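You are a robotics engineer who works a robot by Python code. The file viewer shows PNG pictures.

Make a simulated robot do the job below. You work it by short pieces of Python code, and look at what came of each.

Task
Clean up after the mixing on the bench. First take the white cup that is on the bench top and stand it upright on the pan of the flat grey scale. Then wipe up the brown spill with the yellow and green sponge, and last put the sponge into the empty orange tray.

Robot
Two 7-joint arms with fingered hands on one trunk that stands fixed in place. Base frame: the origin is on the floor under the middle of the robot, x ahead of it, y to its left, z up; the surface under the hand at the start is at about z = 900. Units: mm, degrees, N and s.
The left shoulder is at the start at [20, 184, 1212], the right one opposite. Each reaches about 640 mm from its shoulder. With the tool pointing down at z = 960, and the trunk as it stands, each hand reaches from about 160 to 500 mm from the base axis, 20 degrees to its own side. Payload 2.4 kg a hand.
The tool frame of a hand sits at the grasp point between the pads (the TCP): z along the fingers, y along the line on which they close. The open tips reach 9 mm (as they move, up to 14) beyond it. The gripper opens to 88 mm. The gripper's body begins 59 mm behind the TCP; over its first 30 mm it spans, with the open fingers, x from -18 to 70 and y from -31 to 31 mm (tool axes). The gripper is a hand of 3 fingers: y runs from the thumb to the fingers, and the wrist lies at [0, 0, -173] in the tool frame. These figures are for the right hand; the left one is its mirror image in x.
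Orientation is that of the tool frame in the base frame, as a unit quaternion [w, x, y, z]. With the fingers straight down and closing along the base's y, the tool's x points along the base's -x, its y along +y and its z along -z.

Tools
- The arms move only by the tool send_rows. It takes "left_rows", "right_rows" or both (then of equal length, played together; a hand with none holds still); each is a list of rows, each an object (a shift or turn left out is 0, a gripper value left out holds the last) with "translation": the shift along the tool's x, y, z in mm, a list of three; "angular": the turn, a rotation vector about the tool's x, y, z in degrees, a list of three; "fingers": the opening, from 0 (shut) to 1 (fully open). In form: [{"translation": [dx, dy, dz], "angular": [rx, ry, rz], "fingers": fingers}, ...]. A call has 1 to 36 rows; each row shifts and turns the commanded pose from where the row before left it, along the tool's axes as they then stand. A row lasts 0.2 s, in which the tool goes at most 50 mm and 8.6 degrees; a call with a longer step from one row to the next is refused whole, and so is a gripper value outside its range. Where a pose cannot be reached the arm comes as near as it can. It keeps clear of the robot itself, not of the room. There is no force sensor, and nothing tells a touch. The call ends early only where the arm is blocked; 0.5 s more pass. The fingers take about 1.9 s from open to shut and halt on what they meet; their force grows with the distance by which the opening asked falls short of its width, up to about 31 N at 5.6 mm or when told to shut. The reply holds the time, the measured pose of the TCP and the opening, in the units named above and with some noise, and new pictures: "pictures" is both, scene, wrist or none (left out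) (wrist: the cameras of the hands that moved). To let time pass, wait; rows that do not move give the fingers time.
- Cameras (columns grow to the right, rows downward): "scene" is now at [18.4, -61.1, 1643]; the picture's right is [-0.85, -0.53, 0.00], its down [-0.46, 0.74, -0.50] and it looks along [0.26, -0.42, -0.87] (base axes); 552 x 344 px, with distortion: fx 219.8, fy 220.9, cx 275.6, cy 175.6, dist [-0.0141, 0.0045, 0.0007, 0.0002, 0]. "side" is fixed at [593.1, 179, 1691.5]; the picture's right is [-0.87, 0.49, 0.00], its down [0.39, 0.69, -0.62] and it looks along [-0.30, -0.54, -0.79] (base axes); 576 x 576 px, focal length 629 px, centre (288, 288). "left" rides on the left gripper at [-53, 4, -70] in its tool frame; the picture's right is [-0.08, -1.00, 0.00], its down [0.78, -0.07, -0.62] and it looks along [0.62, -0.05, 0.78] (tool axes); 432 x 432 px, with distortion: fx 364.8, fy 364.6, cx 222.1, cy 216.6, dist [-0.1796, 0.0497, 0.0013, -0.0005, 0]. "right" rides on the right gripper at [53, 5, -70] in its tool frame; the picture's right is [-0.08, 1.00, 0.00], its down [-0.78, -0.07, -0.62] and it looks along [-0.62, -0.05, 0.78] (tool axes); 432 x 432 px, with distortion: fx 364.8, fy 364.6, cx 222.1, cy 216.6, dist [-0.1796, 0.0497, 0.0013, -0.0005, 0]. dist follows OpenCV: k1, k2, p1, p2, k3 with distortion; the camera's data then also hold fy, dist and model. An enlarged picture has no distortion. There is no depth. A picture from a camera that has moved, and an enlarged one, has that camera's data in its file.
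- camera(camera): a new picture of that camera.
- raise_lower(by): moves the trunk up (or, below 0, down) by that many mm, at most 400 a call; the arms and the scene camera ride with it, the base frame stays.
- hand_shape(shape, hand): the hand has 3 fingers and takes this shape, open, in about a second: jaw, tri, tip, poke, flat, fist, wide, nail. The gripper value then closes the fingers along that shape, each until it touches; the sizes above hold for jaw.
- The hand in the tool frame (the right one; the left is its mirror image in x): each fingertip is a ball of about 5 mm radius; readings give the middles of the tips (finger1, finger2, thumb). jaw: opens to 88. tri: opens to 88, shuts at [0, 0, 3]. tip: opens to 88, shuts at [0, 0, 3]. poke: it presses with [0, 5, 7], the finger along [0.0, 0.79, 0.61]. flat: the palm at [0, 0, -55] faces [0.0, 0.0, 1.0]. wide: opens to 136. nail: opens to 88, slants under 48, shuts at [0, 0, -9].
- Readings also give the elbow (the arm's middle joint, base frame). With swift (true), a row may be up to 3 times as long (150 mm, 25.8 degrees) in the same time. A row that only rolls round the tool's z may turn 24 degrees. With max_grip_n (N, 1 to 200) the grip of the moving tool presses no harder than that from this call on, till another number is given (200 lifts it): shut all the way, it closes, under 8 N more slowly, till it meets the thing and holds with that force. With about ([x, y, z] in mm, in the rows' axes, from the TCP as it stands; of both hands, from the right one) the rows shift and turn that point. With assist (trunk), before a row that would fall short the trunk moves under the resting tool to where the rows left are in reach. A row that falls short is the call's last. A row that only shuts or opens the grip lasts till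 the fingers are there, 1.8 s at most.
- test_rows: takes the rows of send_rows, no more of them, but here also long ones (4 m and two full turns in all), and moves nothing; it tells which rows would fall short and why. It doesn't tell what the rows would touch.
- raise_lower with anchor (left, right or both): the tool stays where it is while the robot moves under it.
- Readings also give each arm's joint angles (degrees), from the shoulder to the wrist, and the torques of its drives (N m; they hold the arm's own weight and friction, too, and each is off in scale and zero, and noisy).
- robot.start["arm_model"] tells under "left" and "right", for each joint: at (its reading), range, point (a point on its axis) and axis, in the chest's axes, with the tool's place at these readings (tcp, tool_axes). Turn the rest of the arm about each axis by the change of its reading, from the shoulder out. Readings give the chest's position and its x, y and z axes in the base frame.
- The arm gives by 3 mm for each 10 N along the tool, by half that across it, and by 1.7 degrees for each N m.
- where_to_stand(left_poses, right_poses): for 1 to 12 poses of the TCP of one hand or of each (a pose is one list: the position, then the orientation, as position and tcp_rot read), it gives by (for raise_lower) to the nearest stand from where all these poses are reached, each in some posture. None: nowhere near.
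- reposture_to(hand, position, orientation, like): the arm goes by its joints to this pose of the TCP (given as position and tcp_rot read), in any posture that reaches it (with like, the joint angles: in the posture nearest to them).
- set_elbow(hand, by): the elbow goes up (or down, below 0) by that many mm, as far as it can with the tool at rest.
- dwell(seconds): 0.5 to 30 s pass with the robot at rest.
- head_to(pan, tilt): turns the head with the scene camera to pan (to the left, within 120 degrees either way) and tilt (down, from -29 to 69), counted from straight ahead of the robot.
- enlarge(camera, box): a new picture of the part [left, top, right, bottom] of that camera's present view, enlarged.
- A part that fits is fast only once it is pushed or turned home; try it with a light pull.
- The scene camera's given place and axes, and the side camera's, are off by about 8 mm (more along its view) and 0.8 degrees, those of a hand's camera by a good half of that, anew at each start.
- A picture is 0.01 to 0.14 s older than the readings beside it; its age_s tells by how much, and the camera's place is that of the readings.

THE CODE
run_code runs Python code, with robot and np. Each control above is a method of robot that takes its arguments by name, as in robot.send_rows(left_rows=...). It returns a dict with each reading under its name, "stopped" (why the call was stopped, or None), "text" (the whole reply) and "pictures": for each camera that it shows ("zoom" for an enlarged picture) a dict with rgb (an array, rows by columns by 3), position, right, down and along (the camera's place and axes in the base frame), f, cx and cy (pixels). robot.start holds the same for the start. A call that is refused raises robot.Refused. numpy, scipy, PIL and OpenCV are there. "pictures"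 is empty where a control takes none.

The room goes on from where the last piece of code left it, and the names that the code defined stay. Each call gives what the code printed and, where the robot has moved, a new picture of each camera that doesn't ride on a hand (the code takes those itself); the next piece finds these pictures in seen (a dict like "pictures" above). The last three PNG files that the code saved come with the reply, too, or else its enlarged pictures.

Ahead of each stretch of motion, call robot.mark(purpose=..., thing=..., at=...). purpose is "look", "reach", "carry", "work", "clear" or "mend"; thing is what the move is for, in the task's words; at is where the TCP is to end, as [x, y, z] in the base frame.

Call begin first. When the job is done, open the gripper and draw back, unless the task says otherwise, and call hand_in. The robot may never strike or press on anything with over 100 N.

Request:
begin()

```text
The code runs in /workdir/runs/start0.
t: 0.0
left_position: [275.1, -2.3, 1178.9]
left_tcp_rot: [0.002, 0.0, 1.0, 0.0]
left_opening: 88.2
left_shape: jaw
left_fingertips: [[-8.1, 48.6, 2.8], [8.2, 48.6, 2.9], [-0.1, -49.3, 3.2]]
left_joint angles: [129.4, 12.2, 77.7, 96.3, 128.0, 84.3, -12.2]
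left_joint torques: [6.28, 1.31, 2.09, -1.58, 0.0, 0.06, -0.06]
left_elbow: [208.7, 211.2, 1359.8]
right_position: [109.5, -451.7, 1184.2]
right_tcp_rot: [0.0, 0.0, 1.0, 0.001]
right_opening: 87.9
right_shape: jaw
right_fingertips: [[8.7, 48.9, 4.6], [-7.8, 49.2, 3.3], [0.0, -50.7, 3.2]]
right_joint angles: [131.5, 8.6, -101.9, 106.5, -130.5, 82.6, -26.8]
right_joint torques: [4.05, -2.3, -2.23, -1.35, 0.01, 0.01, 0.02]
right_elbow: [190.7, -247.5, 1369.6]
trunk travel left (down, up): [-425.0, 405.0]
chest position: [0.7, -0.5, 1211.5]
chest axes: [[1.0, 0.0, -0.0002], [0.0, 1.0, 0.0001], [0.0002, -0.0001, 1.0]]
head pan, tilt: [-58.0, 60.1]
at 0 s; pictures: scene, side
```

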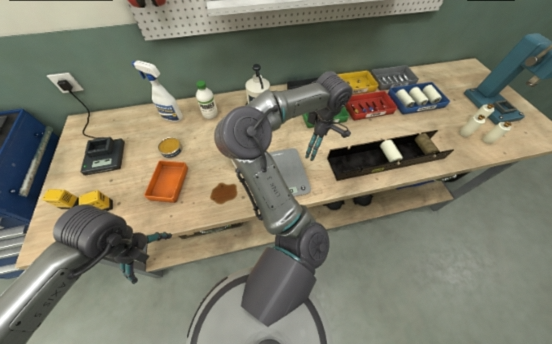

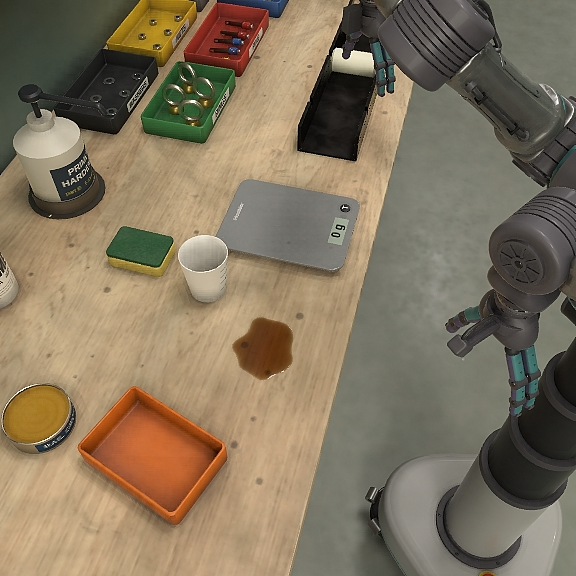

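```python
import json
print(robot.start.keys())
for k,v in robot.start['pictures'].items():
    print(k,{a:b for a,b in v.items() if a!='rgb'})
print(robot.start['arm_model'])
r=robot.enlarge(camera='side',box=[90,160,380,450])
print(r['text'])
z=r['pictures']['zoom'];print({a:b for a,b in z.items() if a!='rgb'}, z['rgb'].shape)
r2=robot.enlarge(camera='scene',box=[130,110,330,240])
z2=r2['pictures']['zoom'];print({a:b for a,b in z2.items() if a!='rgb'}, z2['rgb'].shape)
```

```text
dict_keys(['stopped', 'text', 't', 'left_position', 'left_tcp_rot', 'left_opening', 'left_shape', 'left_fingertips', 'left_joint angles', 'left_joint torques', 'left_elbow', 'right_position', 'right_tcp_rot', 'right_opening', 'right_shape', 'right_fingertips', 'right_joint angles', 'right_joint torques', 'right_elbow', 'trunk travel left (down, up)', 'chest position', 'chest axes', 'head pan, tilt', 'pictures', 'arm_model'])
scene {'position': array([  18.4,  -61.1, 1643. ]), 'right': array([-8.485e-01, -5.292e-01,  1.000e-04]), 'down': array([-0.4588,  0.7354, -0.4987]), 'along': array([ 0.2638, -0.4232, -0.8668]), 'f': 219.8, 'cx': 275.6, 'cy': 175.6, 'fy': 220.9, 'dist': array([-0.0141,  0.0045,  0.0007,  0.0002,  0.    ]), 'model': 'radial', 'age_s': 0.04}
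right {'position': array([  57.3, -448.9, 1253.4]), 'right': array([0.0858, 0.9963, 0.0015]), 'down': array([ 0.7806, -0.0682,  0.6212]), 'along': array([ 0.619 , -0.0522, -0.7836]), 'f': 364.8, 'cx': 222.1, 'cy': 216.6, 'fy': 364.6, 'dist': array([-0.1796,  0.0497,  0.0013, -0.0005,  0.    ]), 'model': 'radial', 'age_s': 0.035}
left {'position': array([ 328. ,    2.5, 1249.7]), 'right': array([ 0.0861, -0.9963,  0.    ]), 'down': array([-0.7814, -0.0675,  0.6205]), 'along': array([-0.6182, -0.0535, -0.7842]), 'f': 364.8, 'cx': 222.1, 'cy': 216.6, 'fy': 364.6, 'dist': array([-0.1796,  0.0497,  0.0013, -0.0005,  0.    ]), 'model': 'radial', 'age_s': 0.026}
side {'position': array([ 593.1,  179. , 1691.5]), 'right': array([-0.8716,  0.4902,  0.    ]), 'down': array([ 0.3862,  0.6867, -0.6159]), 'along': array([-0.3019, -0.5368, -0.7879]), 'f': 628.6, 'cx': 288.0, 'cy': 288.0, 'age_s': 0.105}
{'left': {'at': [129.43, 12.23, 77.72, 96.27, 128.05, 84.26, -12.25], 'range': [[-66.0, 170.0], [-23.0, 147.0], [-147.0, 147.0], [2.0, 144.0], [-164.0, 164.0], [-115.0, 115.0], [-172.0, 172.0]], 'point': [[19.7, 123.3, 0.2], [19.7, 184.4, 0.2], [73.9, 199.6, 44.8], [208.0, 210.1, 147.9], [243.4, 144.2, 156.9], [275.0, -1.8, 141.8], [275.1, -1.8, 86.8]], 'axis': [[0.0, -1.0, 0.0001], [-0.6353, 0.0001, 0.7723], [-0.7548, -0.2118, -0.6209], [0.586, 0.2078, -0.7832], [-0.2108, 0.9724, 0.1003], [0.9773, 0.2118, 0.0005], [-0.0004, -0.0004, 1.0]], 'slides': [False, False, False, False, False, False, False], 'tcp': [275.1, -1.8, -31.3], 'tool_axes': [[-1.0, 0.0004, -0.0004], [0.0004, 1.0, 0.0004], [0.0004, 0.0004, -1.0]]}, 'right': {'at': [131.46, 8.63, -101.93, 106.49, -130.55, 82.57, -26.8], 'range': [[-66.0, 170.0], [-23.0, 147.0], [-147.0, 147.0], [2.0, 144.0], [-164.0, 164.0], [-115.0, 115.0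], [-172.0, 172.0]], 'point': [[19.7, -123.1, 0.2], [19.7, -184.2, 0.3], [72.9, -195.0, 47.2], [190.5, -245.4, 158.4], [175.7, -318.9, 166.1], [108.5, -451.8, 146.5], [108.5, -451.7, 91.5]], 'axis': [[0.0, -1.0, 0.0001], [0.6623, -0.0001, -0.7493], [0.7408, -0.1499, 0.6548], [0.6247, -0.2044, -0.7536], [-0.447, -0.885, -0.1305], [0.8926, -0.4508, -0.0004], [0.0002, 0.0012, -1.0]], 'slides': [False, False, False, False, False, False, False], 'tcp': [108.6, -451.6, -26.6], 'tool_axes': [[-1.0, 0.0, -0.0002], [0.0, 1.0, 0.0012], [0.0002, 0.0012, -1.0]]}}
1.99 times; it has an f, cx and cy of its own
{'position': array([ 593.1,  179. , 1691.5]), 'right': array([-0.8716,  0.4902,  0.    ]), 'down': array([ 0.3862,  0.6867, -0.6159]), 'along': array([-0.3019, -0.5368, -0.7879]), 'f': 1248.5, 'cx': 393.3, 'cy': 254.2, 'age_s': 0.105} (576, 576, 3)
{'position': array([  18.4,  -61.1, 1643. ]), 'right': array([-8.485e-01, -5.292e-01,  1.000e-04]), 'down': array([-0.4588,  0.7354, -0.4987]), 'along': array([ 0.2638, -0.4232, -0.8668]), 'f': 585.1, 'cx': 398.5, 'cy': 175.0, 'age_s': 0.04} (347, 552, 3)
at 0 s; pictures: 002_zoom.png, 003_zoom.png
```

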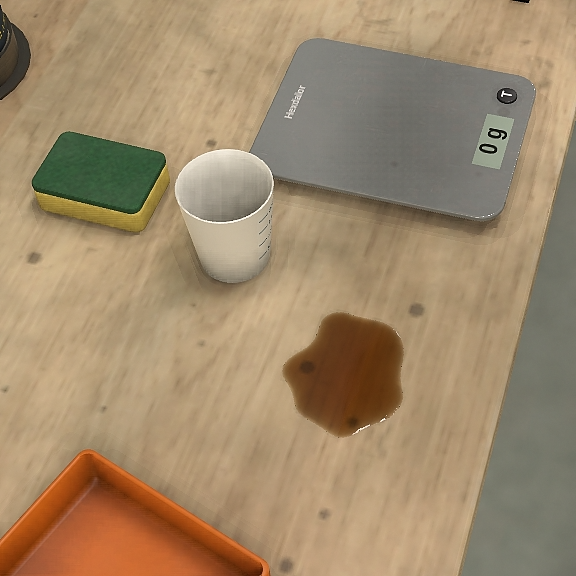

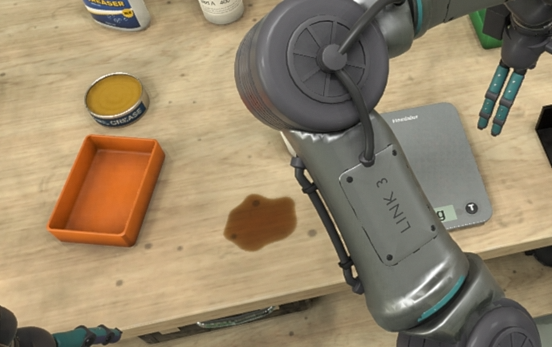

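```python
import numpy as np, cv2
from PIL import Image
from scipy.spatial.transform import Rotation as Rot
def ray(p,u,v):
    if 'dist' in p and p.get('dist') is not None and np.any(p['dist']):
        K=np.array([[p['f'],0,p['cx']],[0,p.get('fy',p['f']),p['cy']],[0,0,1.]])
        x,y=cv2.undistortPoints(np.array([[[u,v]]],float),K,np.array(p['dist'],float))[0,0]
    else:
        x=(u-p['cx'])/p['f'];y=(v-p['cy'])/p.get('fy',p['f'])
    d=np.array(p['along'])+x*np.array(p['right'])+y*np.array(p['down'])
    return np.array(p['position'],float),d/np.linalg.norm(d)
def onz(p,u,v,z):
    o,d=ray(p,u,v);return o+d*(z-o[2])/d[2]
def proj(p,X):
    X=np.atleast_2d(X)-np.array(p['position'])
    c=np.stack([X@p['right'],X@p['down'],X@p['along']],1)
    K=np.array([[p['f'],0,p['cx']],[0,p.get('fy',p['f']),p['cy']],[0,0,1.]])
    dist=np.array(p.get('dist',np.zeros(5)),float)
    return cv2.projectPoints(c.astype(float),np.zeros(3),np.zeros(3),K,dist)[0][:,0]
def tri(*obs):
    A=np.zeros((3,3));b=np.zeros(3);rs=[]
    for p,u,v in obs:
        o,d=ray(p,u,v);M=np.eye(3)-np.outer(d,d);A+=M;b+=M@o;rs.append((M,o))
    X=np.linalg.solve(A,b)
    return X,[round(float(np.linalg.norm(M@(X-o))),1) for M,o in rs]
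np.set_printoptions(precision=1,suppress=True)
Z1=z;Z2=z2
print('spill knot1',tri((Z1,307,367),(Z2,257,202)))
print('spill knot2',tri((Z1,353,421),(Z2,235,238)))
print('knot',tri((Z1,324,514),(Z2,191,239)))
print('T',tri((Z1,507,95),(Z2,472,208)))
print('tray',tri((Z1,88,451),(Z2,160,139)))
for n,(u,v) in dict(spill=(345,373),cupb=(235,258),spg=(100,170),edge1=(466,570),edge2=(574,130)).items(): print(n,onz(Z1,u,v,900))
zs={}
for n,box in dict(cup=[155,220,255,320],sponge=[90,200,190,300],scale=[205,150,375,320],tray=[65,370,240,545],spill=[215,300,315,400]).items():
    zs[n]=robot.enlarge(camera='side',box=box)['pictures']['zoom']
for n in ['cup','sponge','scale']:
    Image.fromarray(zs[n]['rgb']).save(n+'.png')
```

```text
spill knot1 (array([ 397.1, -287.8,  900.7]), [9.1, 9.1])
spill knot2 (array([ 388.3, -229.1,  900.4]), [10.4, 10.4])
knot (array([ 440.8, -189.3,  887.6]), [1.2, 1.2])
T (array([ 128.3, -432. ,  926.9]), [11.6, 11.6])
tray (array([ 566.8, -283.6,  931.2]), [7.7, 7.7])
spill [ 376.7 -279.6  900. ]
cupb [ 402.5 -419.2  900. ]
spg [ 462.5 -561.5  900. ]
edge1 [ 379.3 -101.6  900. ]
edge2 [  85.  -402.9  900. ]
at 0 s; pictures: cup.png, sponge.png, scale.png
```

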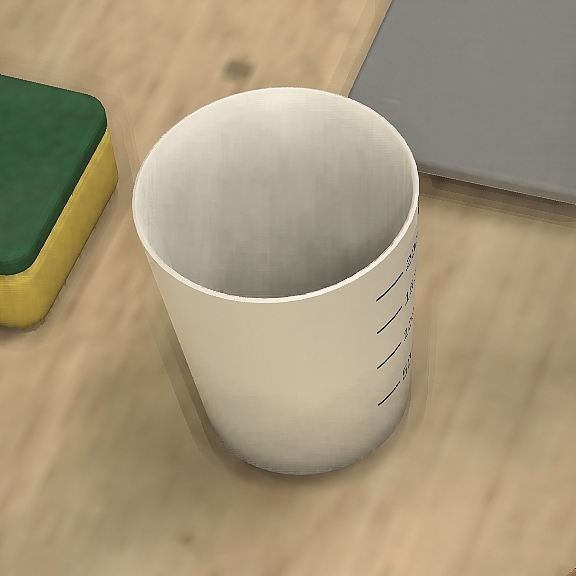

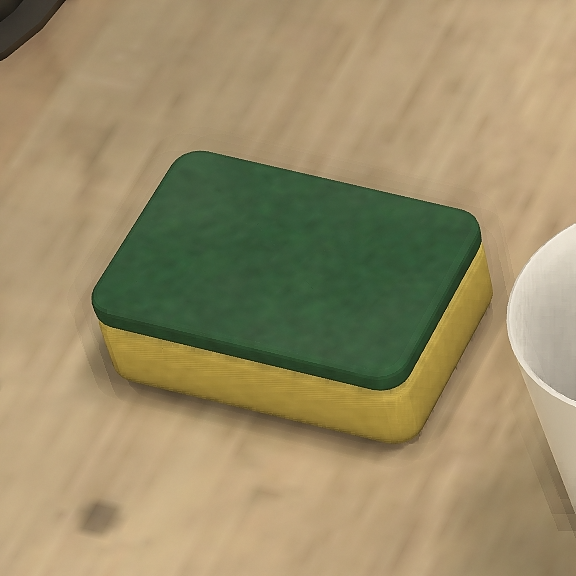

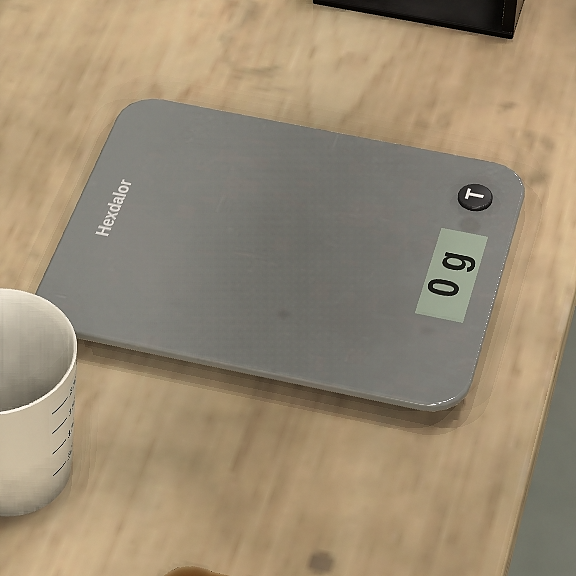

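```python
R0=robot.camera(camera='right')['pictures']['right']
L0=robot.camera(camera='left')['pictures']['left']
Image.fromarray(R0['rgb']).resize((864,864),Image.LANCZOS).save('r0.png')
Image.fromarray(L0['rgb']).save('l0.png')
RZ=robot.enlarge(camera='right',box=[0,0,432,432])['pictures']['zoom']
print({a:b for a,b in RZ.items() if a!='rgb'},RZ['rgb'].shape)
```

```text
{'position': array([  57.3, -448.9, 1253.4]), 'right': array([0.1, 1. , 0. ]), 'down': array([ 0.8, -0.1,  0.6]), 'along': array([ 0.6, -0.1, -0.8]), 'f': 319.3, 'cx': 221.9, 'cy': 217.6, 'age_s': 0.035} (432, 432, 3)
at 0 s; pictures: r0.png, l0.png
```

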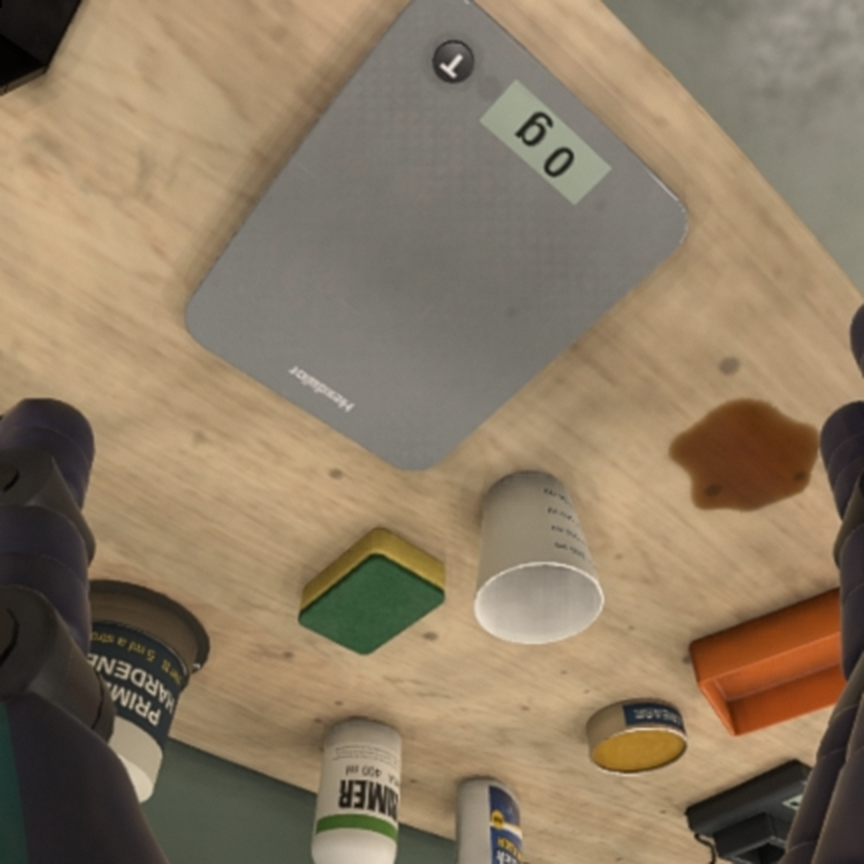

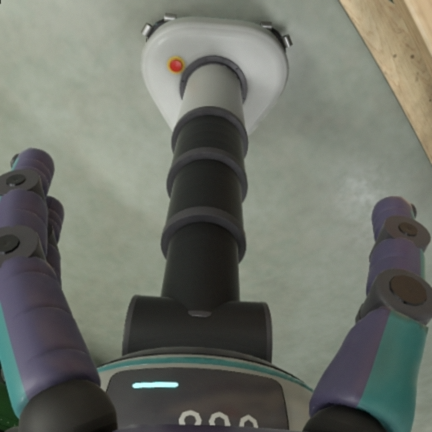

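```python
RA=robot.enlarge(camera='right',box=[130,210,320,340])['pictures']['zoom']
RB=robot.enlarge(camera='right',box=[300,150,432,282])['pictures']['zoom']
RC=robot.enlarge(camera='right',box=[190,0,350,160])['pictures']['zoom']
for n,p in dict(ra=RA,rb=RB,rc=RC).items():
    Image.fromarray(p['rgb']).resize((p['rgb'].shape[1]*2,p['rgb'].shape[0]*2),Image.LANCZOS).save(n+'.png');print(p['rgb'].shape,p['f'],p['cx'],p['cy'])
```

```text
(432, 432, 3) 802.9 209.0 82.9
(432, 432, 3) 1075.0 -231.7 218.7
(432, 432, 3) 869.8 89.3 567.8
at 0 s; pictures: ra.png, rb.png, rc.png
```

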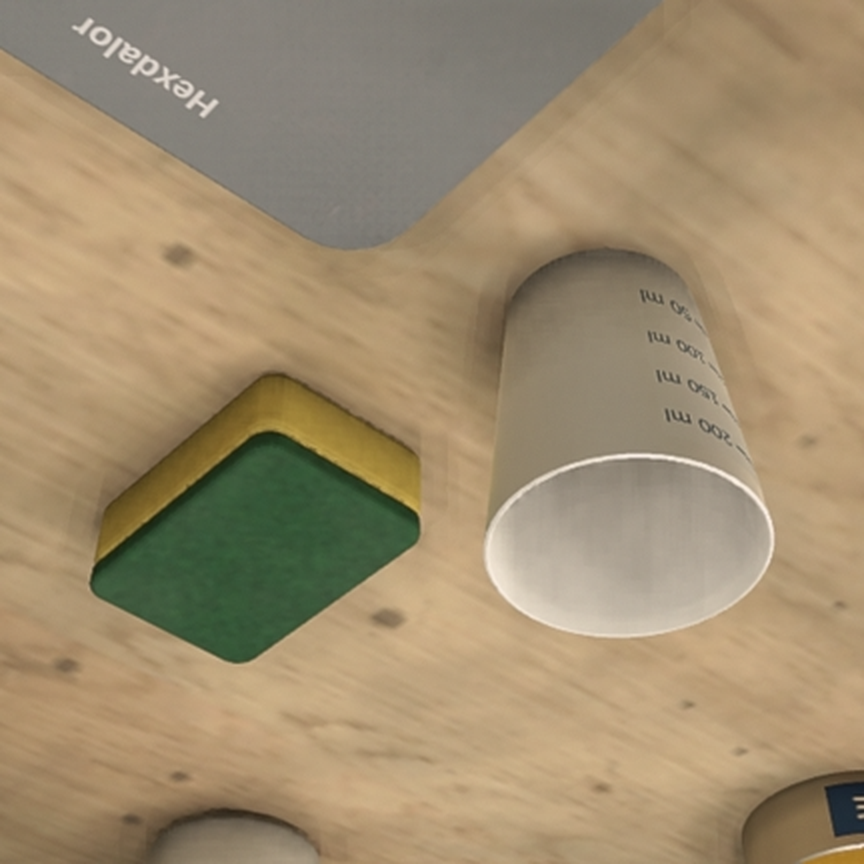

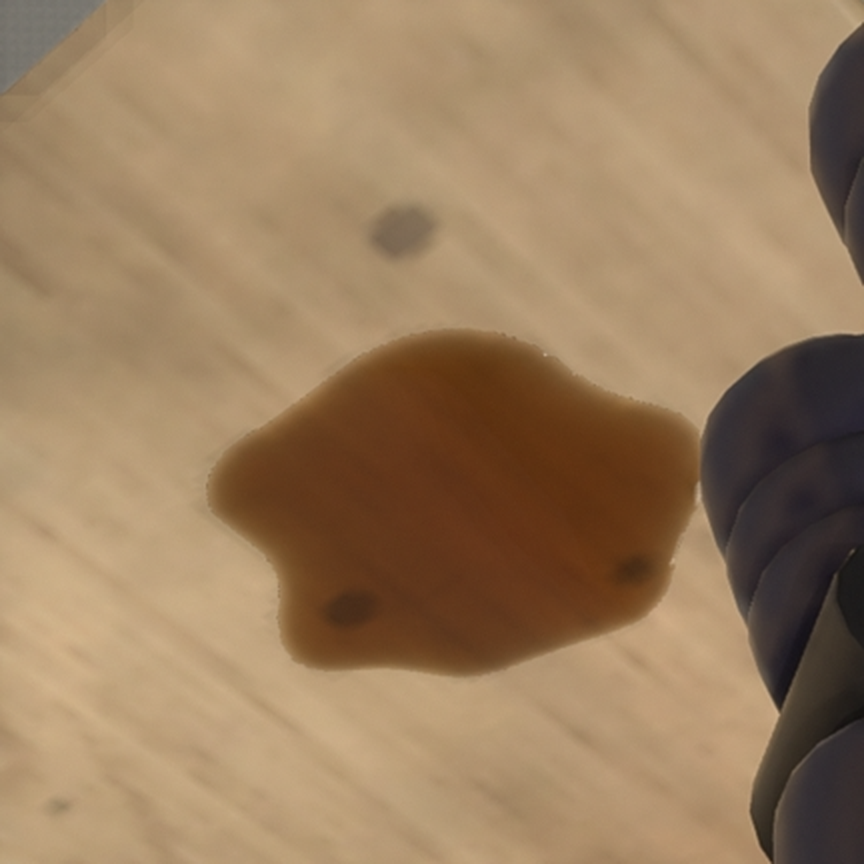

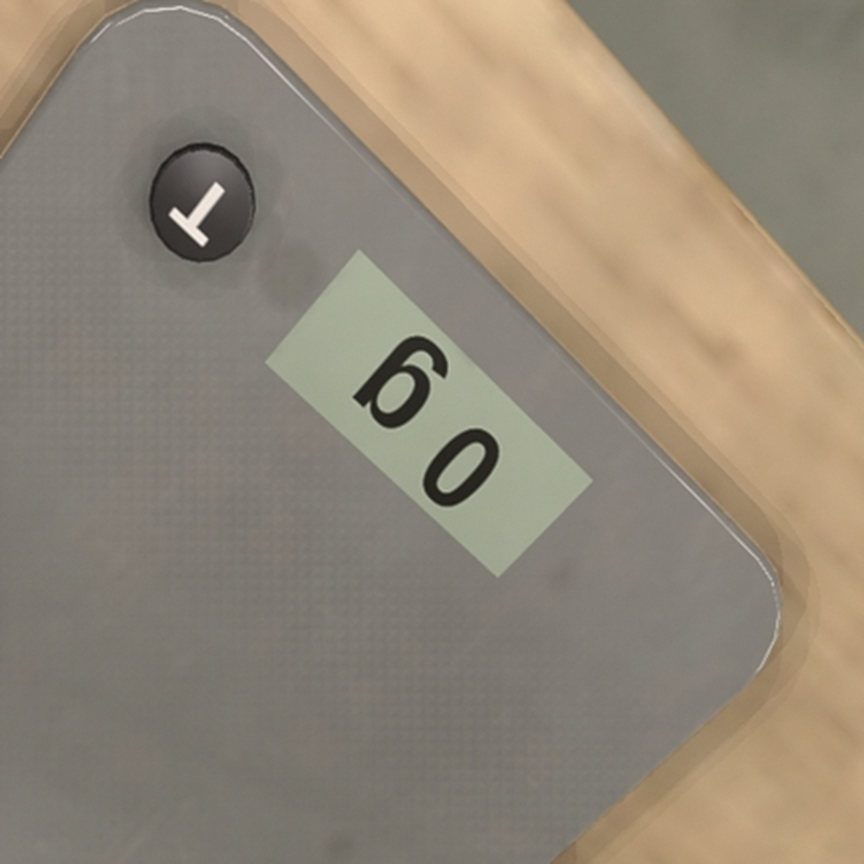

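```python
SL=robot.enlarge(camera='side',box=[430,290,576,436])['pictures']['zoom']
SR=robot.enlarge(camera='side',box=[315,5,425,115])['pictures']['zoom']
CA=robot.enlarge(camera='scene',box=[140,130,250,210])['pictures']['zoom']
CB=robot.enlarge(camera='scene',box=[265,115,375,205])['pictures']['zoom']
def save(n,p,s=1.5,pts=None):
    im=np.array(Image.fromarray(p['rgb']).resize((int(p['rgb'].shape[1]*s),int(p['rgb'].shape[0]*s)),Image.LANCZOS))
    if pts is not None:
        for u,v in proj(p,np.array(pts,float)):
            cv2.circle(im,(int(round((u+.5)*s-.5)),int(round((v+.5)*s-.5))),2,(255,0,255),-1)
    Image.fromarray(im).save(n+'.png')
def Rq(q): return Rot.from_quat([q[1],q[2],q[3],q[0]]).as_matrix()
S=robot.start
tipsL=np.array(S['left_position'])+np.array(S['left_fingertips'])@Rq(S['left_tcp_rot']).T
tipsR=np.array(S['right_position'])+np.array(S['right_fingertips'])@Rq(S['right_tcp_rot']).T
print(tipsL,tipsR)
save('sl',SL,1.5,tipsL);save('sr',SR,1.5,tipsR);save('cb',CB,2,tipsR)
```

```text
[[ 283.2   46.3 1176.1]
 [ 266.9   46.3 1176. ]
 [ 275.2  -51.6 1175.7]] [[ 100.8 -402.8 1179.7]
 [ 117.3 -402.5 1181. ]
 [ 109.5 -502.4 1180.9]]
at 0 s; pictures: sl.png, sr.png, cb.png
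```

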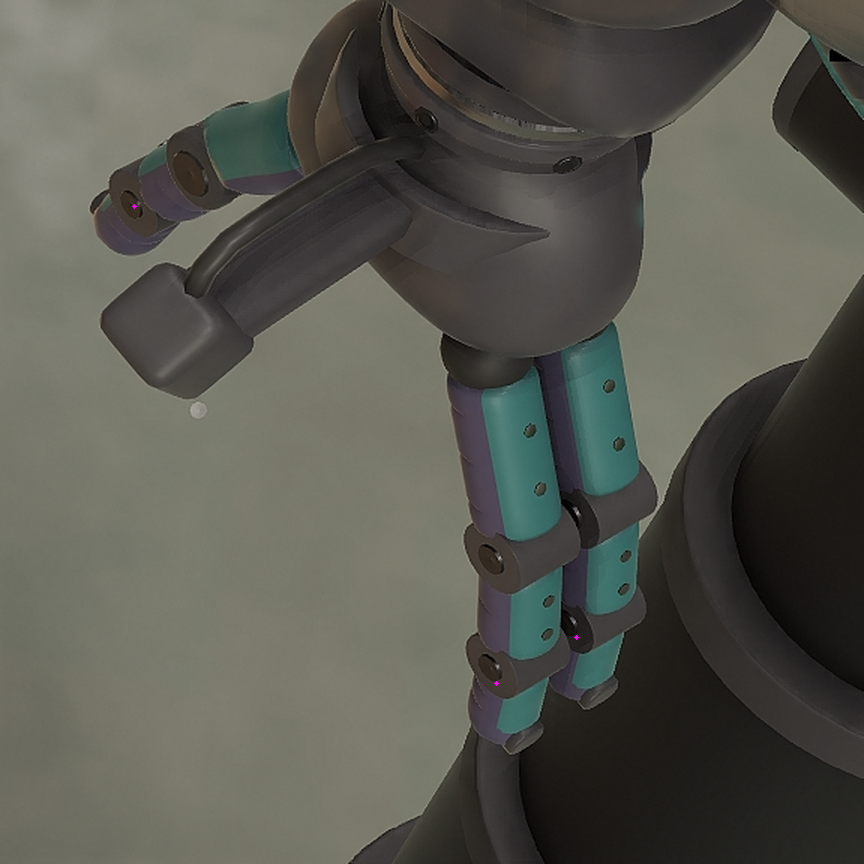

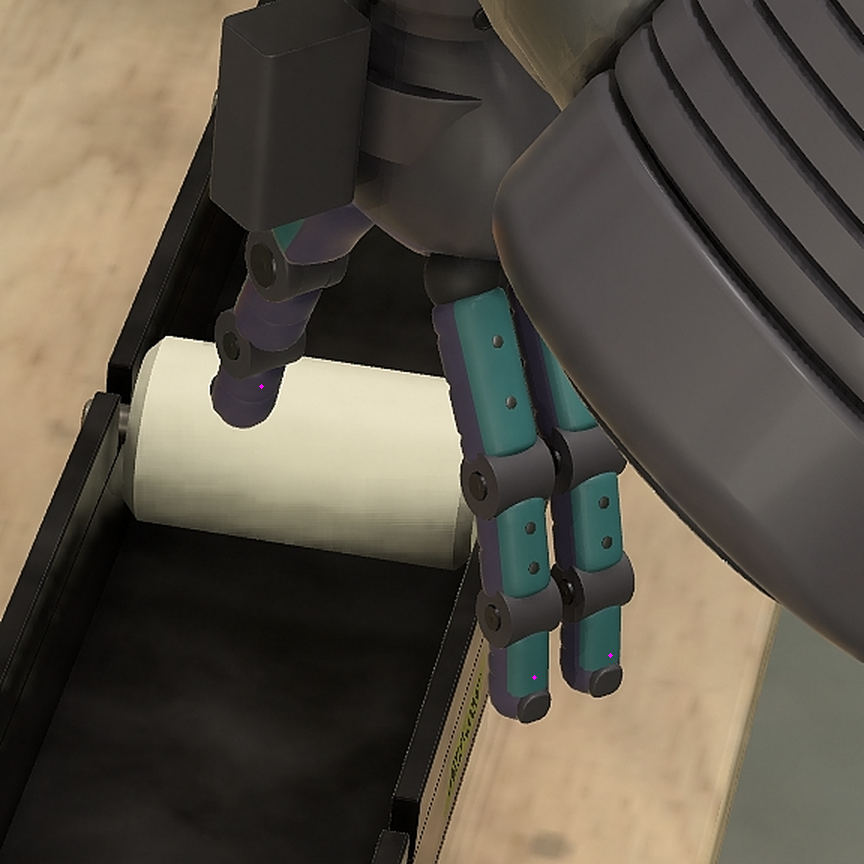

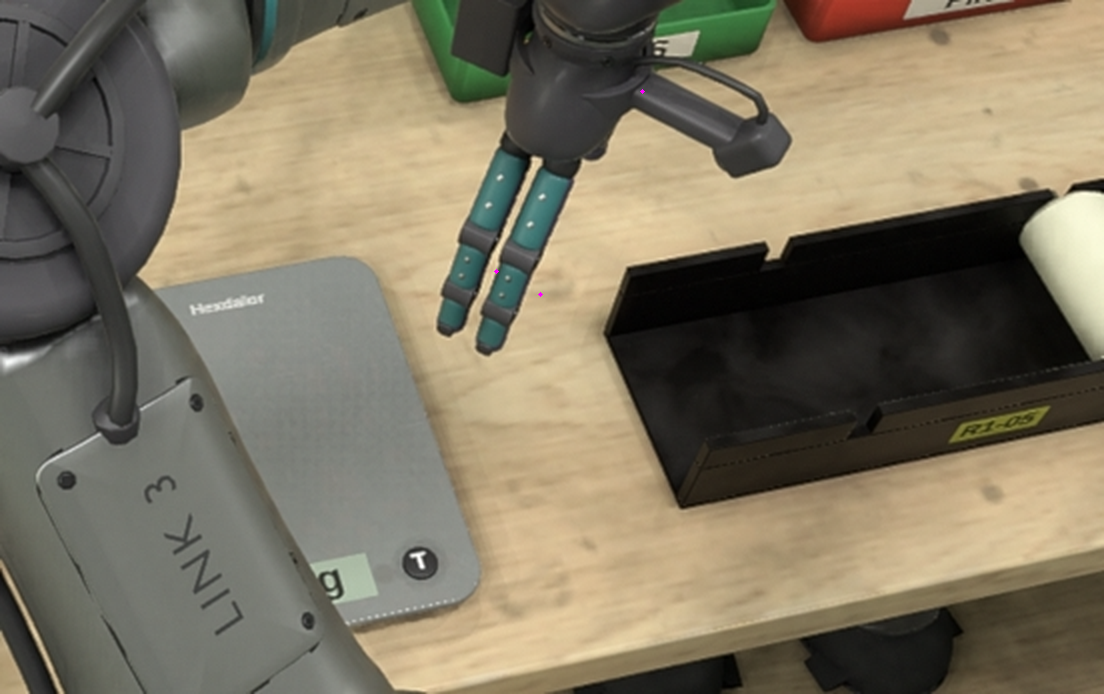

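```python
from scipy.optimize import least_squares
def px(u,v,s): return ((u+.5)/s-.5,(v+.5)/s-.5)
def corr(p,e):
    # e: 3 shift mm + 3 rotvec deg, in the camera's own axes
    A=np.stack([p['right'],p['down'],p['along']],1).astype(float)
    U,_,Vt=np.linalg.svd(A);A=U@Vt
    q=dict(p);q['position']=np.array(p['position'],float)+A@e[:3]
    B=A@Rot.from_rotvec(np.radians(e[3:])).as_matrix()
    q['right'],q['down'],q['along']=B[:,0],B[:,1],B[:,2];return q
sc=zs['scale']
# name: (kind, known, obs list)
PT={
'k1':('tab',None,[('side',Z1,307,367),('scene',Z2,257,202),('right',RB,*px(351,608,2))]),
'k2':('tab',None,[('side',Z1,353,421),('scene',Z2,235,238),('right',RB,*px(634,569,2))]),
'k3':('tab',None,[('side',Z1,416,310),('right',RB,*px(404,231,2))]),
'k4':('tab',None,[('side',zs['cup'],237,70),('right',RA,*px(178,256,2))]),
'k5':('tab',None,[('side',zs['sponge'],98,517),('right',RA,*px(388,618,2))]),
'T':('free',None,[('side',sc,475,195),('right',RC,*px(202,210,2)),('scene',CB,*px(420,561,2))]),
'd1':('scl',None,[('side',sc,441,228),('right',RC,*px(265,361,2)),('scene',CB,*px(367,553,2))]),
'd2':('scl',None,[('side',sc,488,236),('right',RC,*px(359,250,2)),('scene',CB,*px(376,597,2))]),
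'd3':('scl',None,[('side',sc,463,323),('right',RC,*px(593,481,2))]),
'd4':('scl',None,[('side',sc,415,313),('right',RC,*px(498,577,2))]),
'hex':('scl',None,[('side',sc,114,207),('right',RA,*px(146,68,2)),('scene',CB,*px(227,304,2))]),
'lf1':('known',tipsL[0],[('side',SL,*px(503,720,1.5))]),
'lf2':('known',tipsL[1],[('side',SL,*px(581,676,1.5))]),
'lt':('known',tipsL[2],[('side',SL,*px(127,222,1.5))]),
'rf1':('known',tipsR[0],[('side',SR,*px(590,668,1.5)),('scene',CB,*px(490,336,2))]),
'rf2':('known',tipsR[1],[('side',SR,*px(518,695,1.5)),('scene',CB,*px(451,318,2))]),
'rt':('known',tipsR[2],[('side',SR,*px(243,398,1.5))]),
}
cams=['side','scene','right']
sig={'side':[6,6,9,.6,.6,.6],'scene':[6,6,9,.6,.6,.6],'right':[3,3,5,.35,.35,.35]}
def BA(PT,verbose=True):
    names=list(PT)
    X0=[PT[n][1] if PT[n][1] is not None else tri(*[(o[1],o[2],o[3]) for o in PT[n][2]])[0] for n in names]
    x0=np.r_[np.zeros(18),900,915,np.ravel(X0)]
    def res(x):
        E={c:x[6*i:6*i+6] for i,c in enumerate(cams)};r=[]
        for c in cams: r+=list(E[c]/sig[c])
        r.append((x[18]-900)/15)
        for i,n in enumerate(names):
            X=x[20+3*i:23+3*i];k,kn,obs=PT[n]
            if k=='tab': r.append((X[2]-x[18])/.2)
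            if k=='scl': r.append((X[2]-x[19])/.3)
            if k=='known': r+=list((X-kn)/1.5)
            for c,p,u,v in obs:
                q=corr(p,E[c]);d=np.linalg.norm(X-q['position'])
                r+=list((proj(q,X)[0]-[u,v])*d/p['f']/(1.5 if c=='scene' else .8))
        return np.array(r)
    s=least_squares(res,x0,loss='soft_l1');x=s.x
    cov=np.linalg.inv(s.jac.T@s.jac);sd=np.sqrt(np.diag(cov))
    E={c:x[6*i:6*i+6] for i,c in enumerate(cams)}
    if verbose:
        print('cost',s.cost,len(s.fun),'table',x[18],sd[18],'scale',x[19],sd[19])
        for c in cams: print(c,np.round(E[c],2).tolist())
        for i,n in enumerate(names): print(n,x[20+3*i:23+3*i],sd[20+3*i:23+3*i])
    return E,x[18],x[19]
E,ZT,ZS=BA(PT)
```

```text
cost 11.325889533125645 119 table 902.8552260286458 3.333044195996221 scale 921.4403176865005 3.0921645177907453
side [-0.73, -3.61, 7.15, 0.07, 0.28, 0.1]
scene [6.04, 0.98, -15.3, 1.49, 0.67, -0.04]
right [0.94, -0.79, 7.75, -0.0, -0.21, -0.55]
k1 [ 393.2 -300.7  902.9] [2.1 2.4 3.3]
k2 [ 385.5 -242.5  902.9] [2.2 2.3 3.3]
k3 [ 295.9 -305.4  902.8] [2.  2.2 3.3]
k4 [ 360.8 -544.2  902.8] [2.  3.4 3.3]
k5 [ 535.1 -499.9  902.8] [2.5 3.6 3.3]
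T [ 120.5 -451.5  924.1] [1.9 2.5 3.4]
d1 [ 145.9 -442.4  921.4] [1.9 2.4 3.1]
d2 [ 129.3 -425.5  921.5] [1.9 2.4 3.1]
d3 [ 171.2 -383.3  921.4] [1.9 2.2 3.1]
d4 [ 187.9 -400.1  921.4] [1.9 2.3 3.1]
hex [ 282.6 -536.2  921.5] [1.9 3.1 3.1]
lf1 [ 283.1   46.8 1176.1] [1.2 1.2 1.4]
lf2 [ 267.2   47.  1175.7] [1.2 1.2 1.4]
lt [ 275.1  -53.  1176.3] [1.1 1.3 1.5]
rf1 [ 101.5 -403.1 1180.1] [1.1 1.2 1.2]
rf2 [ 117.2 -402.4 1180.6] [1.1 1.2 1.2]
rt [ 109.3 -502.2 1180.9] [1.2 1.3 1.2]
at 0 s; pictures: none, as the robot has not moved
```

```python
C=lambda c,p: corr(p,E[c])
cs=C('side',zs['cup']);ra=C('right',RA)
rim_s=[(133,205),(150,150),(200,105),(277,87),(350,99),(402,137),(419,190),(402,243),(340,288),(260,302),(190,287),(148,252)]
rim_r=[px(*a,2) for a in [(484,552),(510,495),(570,463),(640,453),(720,470),(774,538),(750,592),(690,626),(620,637),(540,621)]]
def f(x):
    r=[]
    for p,pts in ((cs,rim_s),(ra,rim_r)):
        for u,v in pts: r.append(np.linalg.norm(onz(p,u,v,x[2])[:2]-x[:2])-x[3])
    return r
s=least_squares(f,[400,-420,990,35]);print('rim',s.x,np.round(s.fun,1))
cup=s.x
bot_s=[(225,443),(255,466),(300,475),(350,466),(390,440)]
bot_r=[px(*a,2) for a in [(515,293),(550,260),(605,247),(655,258),(685,282)]]
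def f(x):
    r=[]
    for p,pts in ((cs,bot_s),(ra,bot_r)):
        for u,v in pts: r.append(np.linalg.norm(onz(p,u,v,ZT)[:2]-x[:2])-x[2])
    return r
s=least_squares(f,[400,-420,25]);print('bot',s.x,np.round(s.fun,1))
ss=C('side',zs['sponge'])
# sponge top corners (extended lines)
for a,b in [((186,147),(238,670)),((489,213),(82,585)),((398,383),(268,428)),((85,306),(427,530))]:
    print(tri((ss,*a),(ra,*px(*b,2))))
print('sponge bottom',onz(ss,410,446,ZT),onz(ss,120,379,ZT),onz(ss,494,305,ZT))
scs=C('side',sc)
for a in [(130,93),(530,168),(458,413),(20,325)]: print('scale',onz(scs,*a,ZS))
tr=C('side',zs['tray']);save('tray',tr,1.5);save('ca',CA,2)
sp=C('side',zs['spill']);save('sp',sp,1)
```

```text
rim [ 394.7 -423.4  987.    36.9] [-0.5 -0.3  0.6 -0.2 -0.3 -0.2  0.1  0.9  0.4 -0.1  0.1 -0.2  0.1  0.6
  0.1 -0.4 -0.7 -0.5  0.1  0.1  0.1  0. ]
bot [ 394.3 -423.4   27.9] [-0.5  0.1  0.2  0.4  0.6  0.   0.3  0.  -0.6 -0.8]
(array([ 474.1, -543. ,  969.6]), [7.6, 7.6])
(array([ 411.2, -548.6,  952. ]), [32.0, 32.0])
(array([ 444.2, -525.9,  887.3]), [7.1, 7.1])
(array([ 501.2, -507. ,  926.5]), [36.6, 36.6])
sponge bottom [ 451.1 -480.9  902.9] [ 513.1 -544.   902.9] [ 409.9 -517.6  902.9]
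scale [ 236.6 -608.1  921.4]
scale [  83.5 -456.3  921.4]
scale [ 203.7 -336.6  921.4]
scale [ 358.1 -487.1  921.4]
at 0 s; pictures: tray.png, ca.png, sp.png
```

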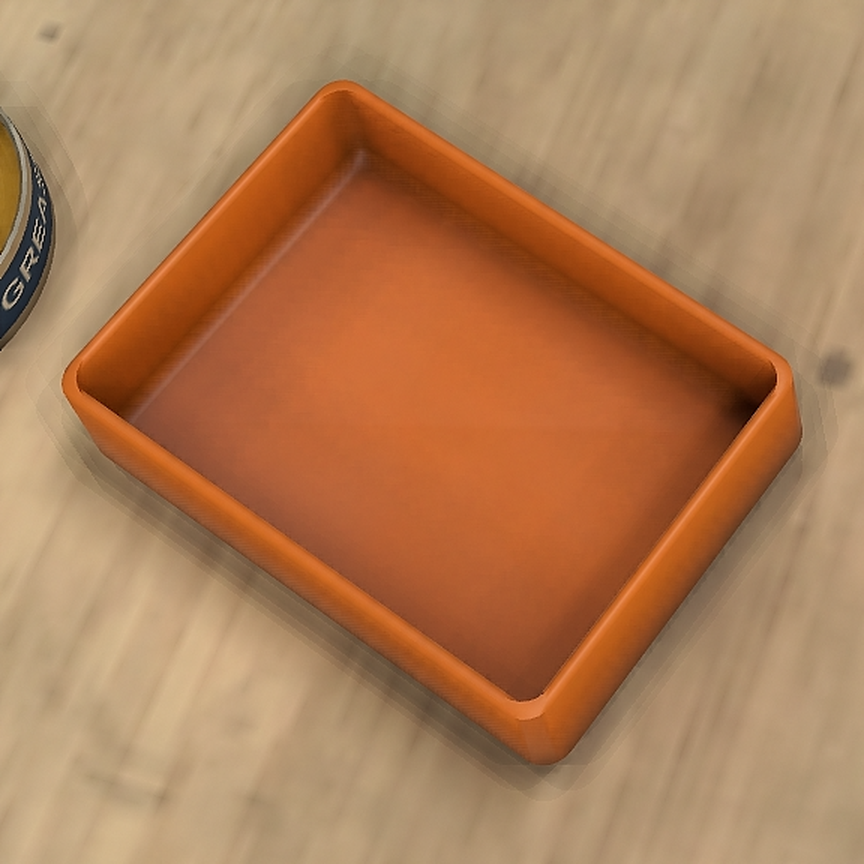

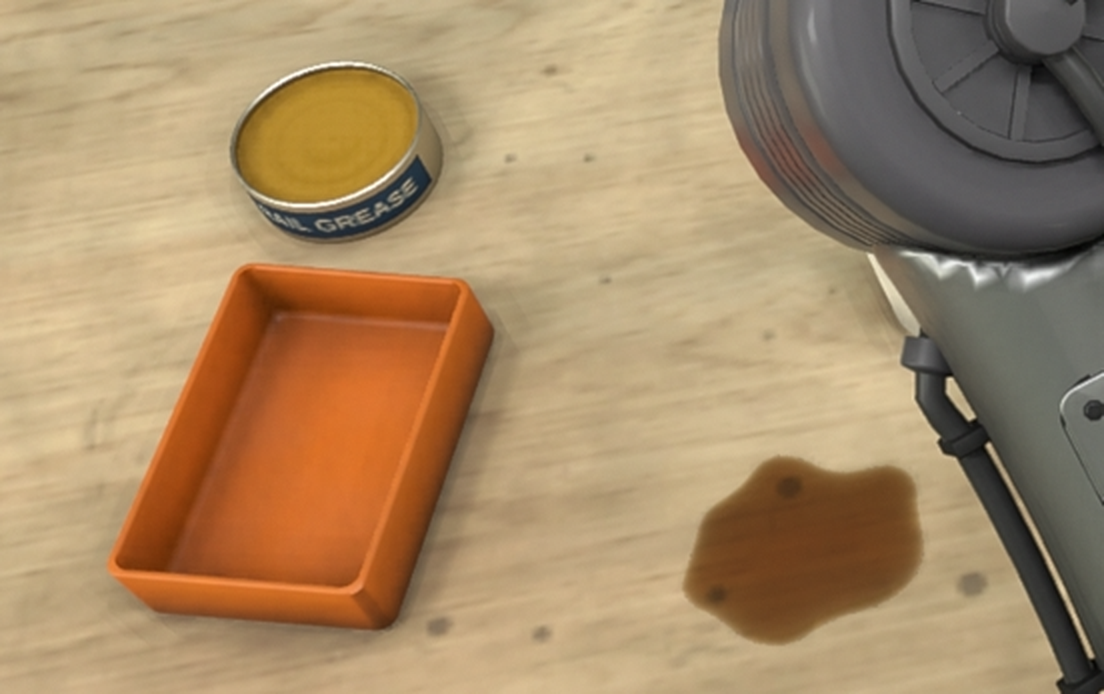

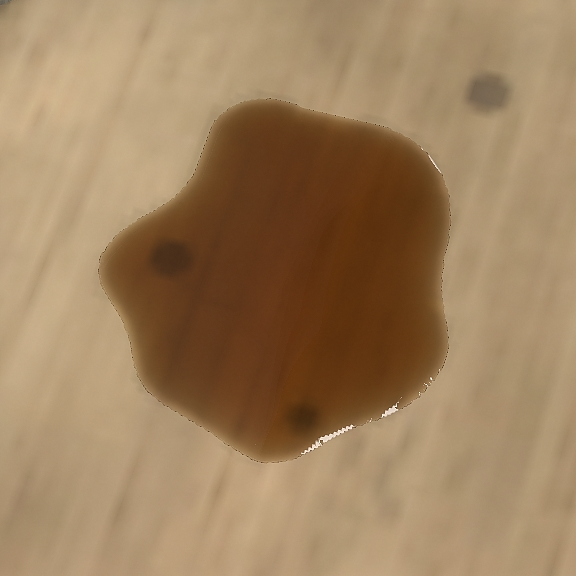

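```python
spc=[]
for a,b in [((186,147),(82,585)),((489,213),(268,428)),((398,383),(427,530)),((85,306),(238,670))]:
    X,e=tri((ss,*a),(ra,*px(*b,2)));spc.append(X);print(X,e)
spc=np.array(spc);print(spc.mean(0),[np.linalg.norm(spc[i]-spc[i-1]) for i in range(4)],[np.degrees(np.arctan2(*(spc[i]-spc[i-1])[[1,0]])) for i in range(4)])
ca=C('scene',CA);trc=[]
for a,b in [((340,82),(464,280)),((788,362),(359,591)),((530,712),(112,571)),((66,383),(244,266))]:
    X,e=tri((tr,*px(*a,1.5)),(ca,*px(*b,2)));trc.append(X);print('tray',X,e)
trc=np.array(trc);print(trc.mean(0),[np.linalg.norm(trc[i]-trc[i-1]) for i in range(4)],[np.degrees(np.arctan2(*(trc[i]-trc[i-1])[[1,0]])) for i in range(4)])
def ortho(p,z,x0,x1,y0,y1,s=2):
    xs=np.arange(x1,x0,-1/s);ys=np.arange(y1,y0,-1/s)
    XX,YY=np.meshgrid(xs,ys,indexing='ij')
    uv=proj(p,np.stack([XX.ravel(),YY.ravel(),np.full(XX.size,z)],1)).reshape(*XX.shape,2).astype(np.float32)
    im=cv2.remap(np.ascontiguousarray(p['rgb']),uv[...,0],uv[...,1],cv2.INTER_CUBIC)
    return im,XX,YY
def grid(im,x0,x1,y0,y1,s,step=50):
    im=im.copy()
    for x in range(int(np.ceil(x0/step))*step,x1,step):
        r=int((x1-x)*s);cv2.line(im,(0,r),(im.shape[1],r),(0,0,255),1);cv2.putText(im,str(x),(2,r-2),0,.4,(0,0,255))
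    for y in range(int(np.ceil(y0/step))*step,y1,step):
        c=int((y1-y)*s);cv2.line(im,(c,0),(c,im.shape[0]),(0,0,255),1);cv2.putText(im,str(y),(c+2,12),0,.4,(0,0,255))
    return im
SIDE0=C('side',S['pictures']['side'])
im,_,_=ortho(SIDE0,ZT,0,750,-800,0,1.3);Image.fromarray(grid(im,0,750,-800,0,1.3)).save('top.png')
im,XX,YY=ortho(sp,ZT,290,450,-360,-200,4)
hsv=cv2.cvtColor(im,cv2.COLOR_RGB2HSV);m=(hsv[...,1]>150)&(hsv[...,2]>30)
SP=np.stack([XX[m],YY[m]],1);print('spill',SP.mean(0),SP.min(0),SP.max(0),m.sum()/16)
Image.fromarray(grid(im,290,450,-360,-200,4,20)).save('sptop.png')
```

```text
[ 469.7 -590.3  932.8] [0.1, 0.1]
[ 403.8 -522.8  932.2] [1.3, 1.3]
[ 450.7 -479.2  932.2] [0.5, 0.5]
[ 515.7 -546.8  933.8] [0.8, 0.8]
[ 460.  -534.8  932.8] [np.float64(63.32356908810237), np.float64(94.3438350977976), np.float64(64.06442973447248), np.float64(93.73055453156226)] [np.float64(-136.60352107573684), np.float64(134.33095431909203), np.float64(42.8449504397607), np.float64(-46.11861970126253)]
tray [ 563.4 -291.5  945. ] [2.2, 2.2]
tray [ 492.6 -157.   943.7] [0.2, 0.2]
tray [ 585.2 -109.   942.8] [1.0, 1.0]
tray [ 655.4 -245.4  942.4] [2.0, 2.0]
[ 574.2 -200.7  943.5] [np.float64(102.92906353000537), np.float64(151.988789736993), np.float64(104.31162148205297), np.float64(153.4065760175773)] [np.float64(-153.40980734412616), np.float64(117.77176072049318), np.float64(27.384154583808034), np.float64(-62.763600066450856)]
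spill [ 368.4 -281.2] [ 319.5 -332.8] [ 416.2 -232.8] 6495.75
at 0 s; pictures: top.png, sptop.png
```

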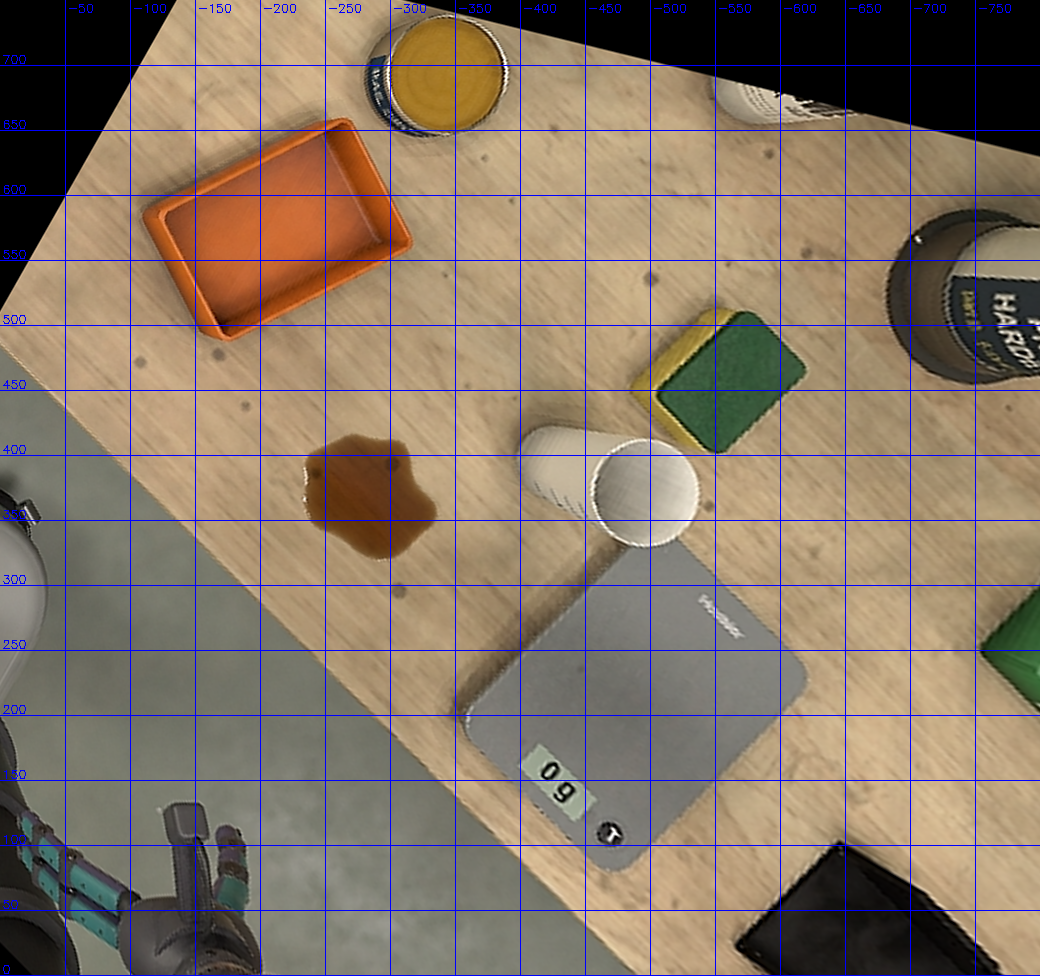

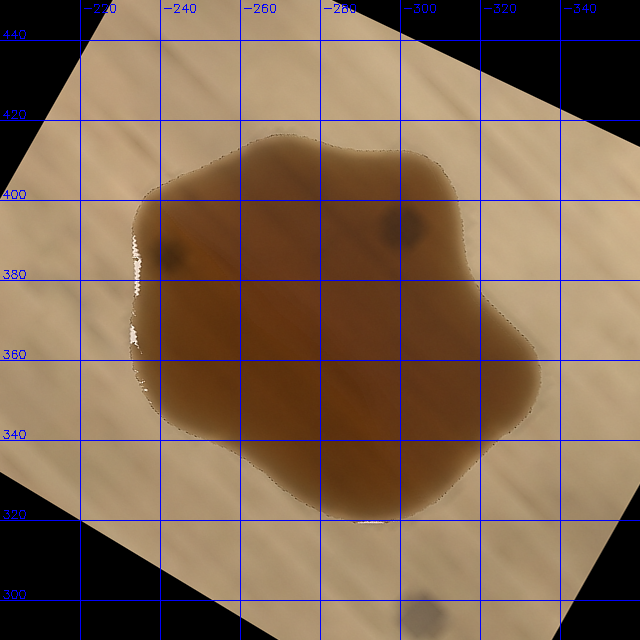

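```python
AM=robot.start['arm_model']['right']
def FK(q,chest=np.array([.7,-.5,1211.5])):
    R=np.eye(3);t=np.zeros(3);pts=[]
    for i in range(7):
        p=np.array(AM['point'][i]);a=np.array(AM['axis'][i]);a=a/np.linalg.norm(a)
        pts.append(R@p+t+chest)
        Ri=Rot.from_rotvec(a*np.radians(q[i]-AM['at'][i])).as_matrix()
        t=t+R@(p-Ri@p);R=R@Ri
    return R@np.array(AM['tcp'])+t+chest,R@np.array(AM['tool_axes']).T,np.array(pts)
for e in (2,10,20,30,40,50):
    q=list(AM['at']);q[3]=e;_,_,P=FK(q);print(e,np.linalg.norm(P[5]-P[1]))
def u(a): return np.array([np.cos(np.radians(a)),np.sin(np.radians(a)),0])
K=np.array([0,0,1.])
def ori(a,t,roll=0):
    e=u(a);s,c=np.sin(np.radians(t)),np.cos(np.radians(t))
    z=s*e-c*K;x=c*e+s*K;R=np.stack([x,np.cross(z,x),z],1)
    return Rot.from_rotvec(e*np.radians(roll)).as_matrix()@R
def quat(R):
    q=Rot.from_matrix(R).as_quat();return [float(q[3]),*map(float,q[:3])]
def pose(p,R): return [*map(float,p),*quat(R)]
for nm,p,R in [('cup',[394.5,-423.4,962],ori(-40,55)),('scale',[230,-482,982],ori(-55,55)),('sponge',[449.6,-524,921],ori(-46,55)),('spill',[358,-271,921],ori(-30,55)),('tray45',[561,-186,925],ori(-45,55)),('tray50',[563,-186,925],ori(-50,55)),('tray50r',[563,-186,925],ori(-50,55,-10)),('tray50r+',[563,-186,925],ori(-50,55,10))]:
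    print(nm,np.array(p)-173*R[:,2],robot.where_to_stand(right_poses=[pose(p,R)])['text'])
im,_,_=ortho(tr,943.3,470,680,-310,-90,4);Image.fromarray(grid(im,470,680,-310,-90,4,20)).save('traytop.png')
a=robot.enlarge(camera='scene',box=[90,205,190,295])['pictures']['zoom'];save('lh',a,2)
```

```text
2 460.9336818832608
10 462.9046632860676
20 462.20183302572434
30 457.9868781081719
40 450.2920312323887
50 439.1761518306117
cup [ 285.9 -332.3 1061.2] by: 0.0
scale [ 148.7 -365.9 1081.2] by: 0.0
sponge [ 351.2 -422.1 1020.2] by: -200.0
spill [ 235.3 -200.1 1020.2] by: 0.0
tray45 [ 460.8  -85.8 1024.2] by: None
tray50 [ 471.9  -77.4 1024.2] by: None
tray50r [ 485.1  -66.4 1022.7] by: None
tray50r+ [ 458.7  -88.5 1022.7] by: None
at 0 s; pictures: scene, side, traytop.png, lh.png
```

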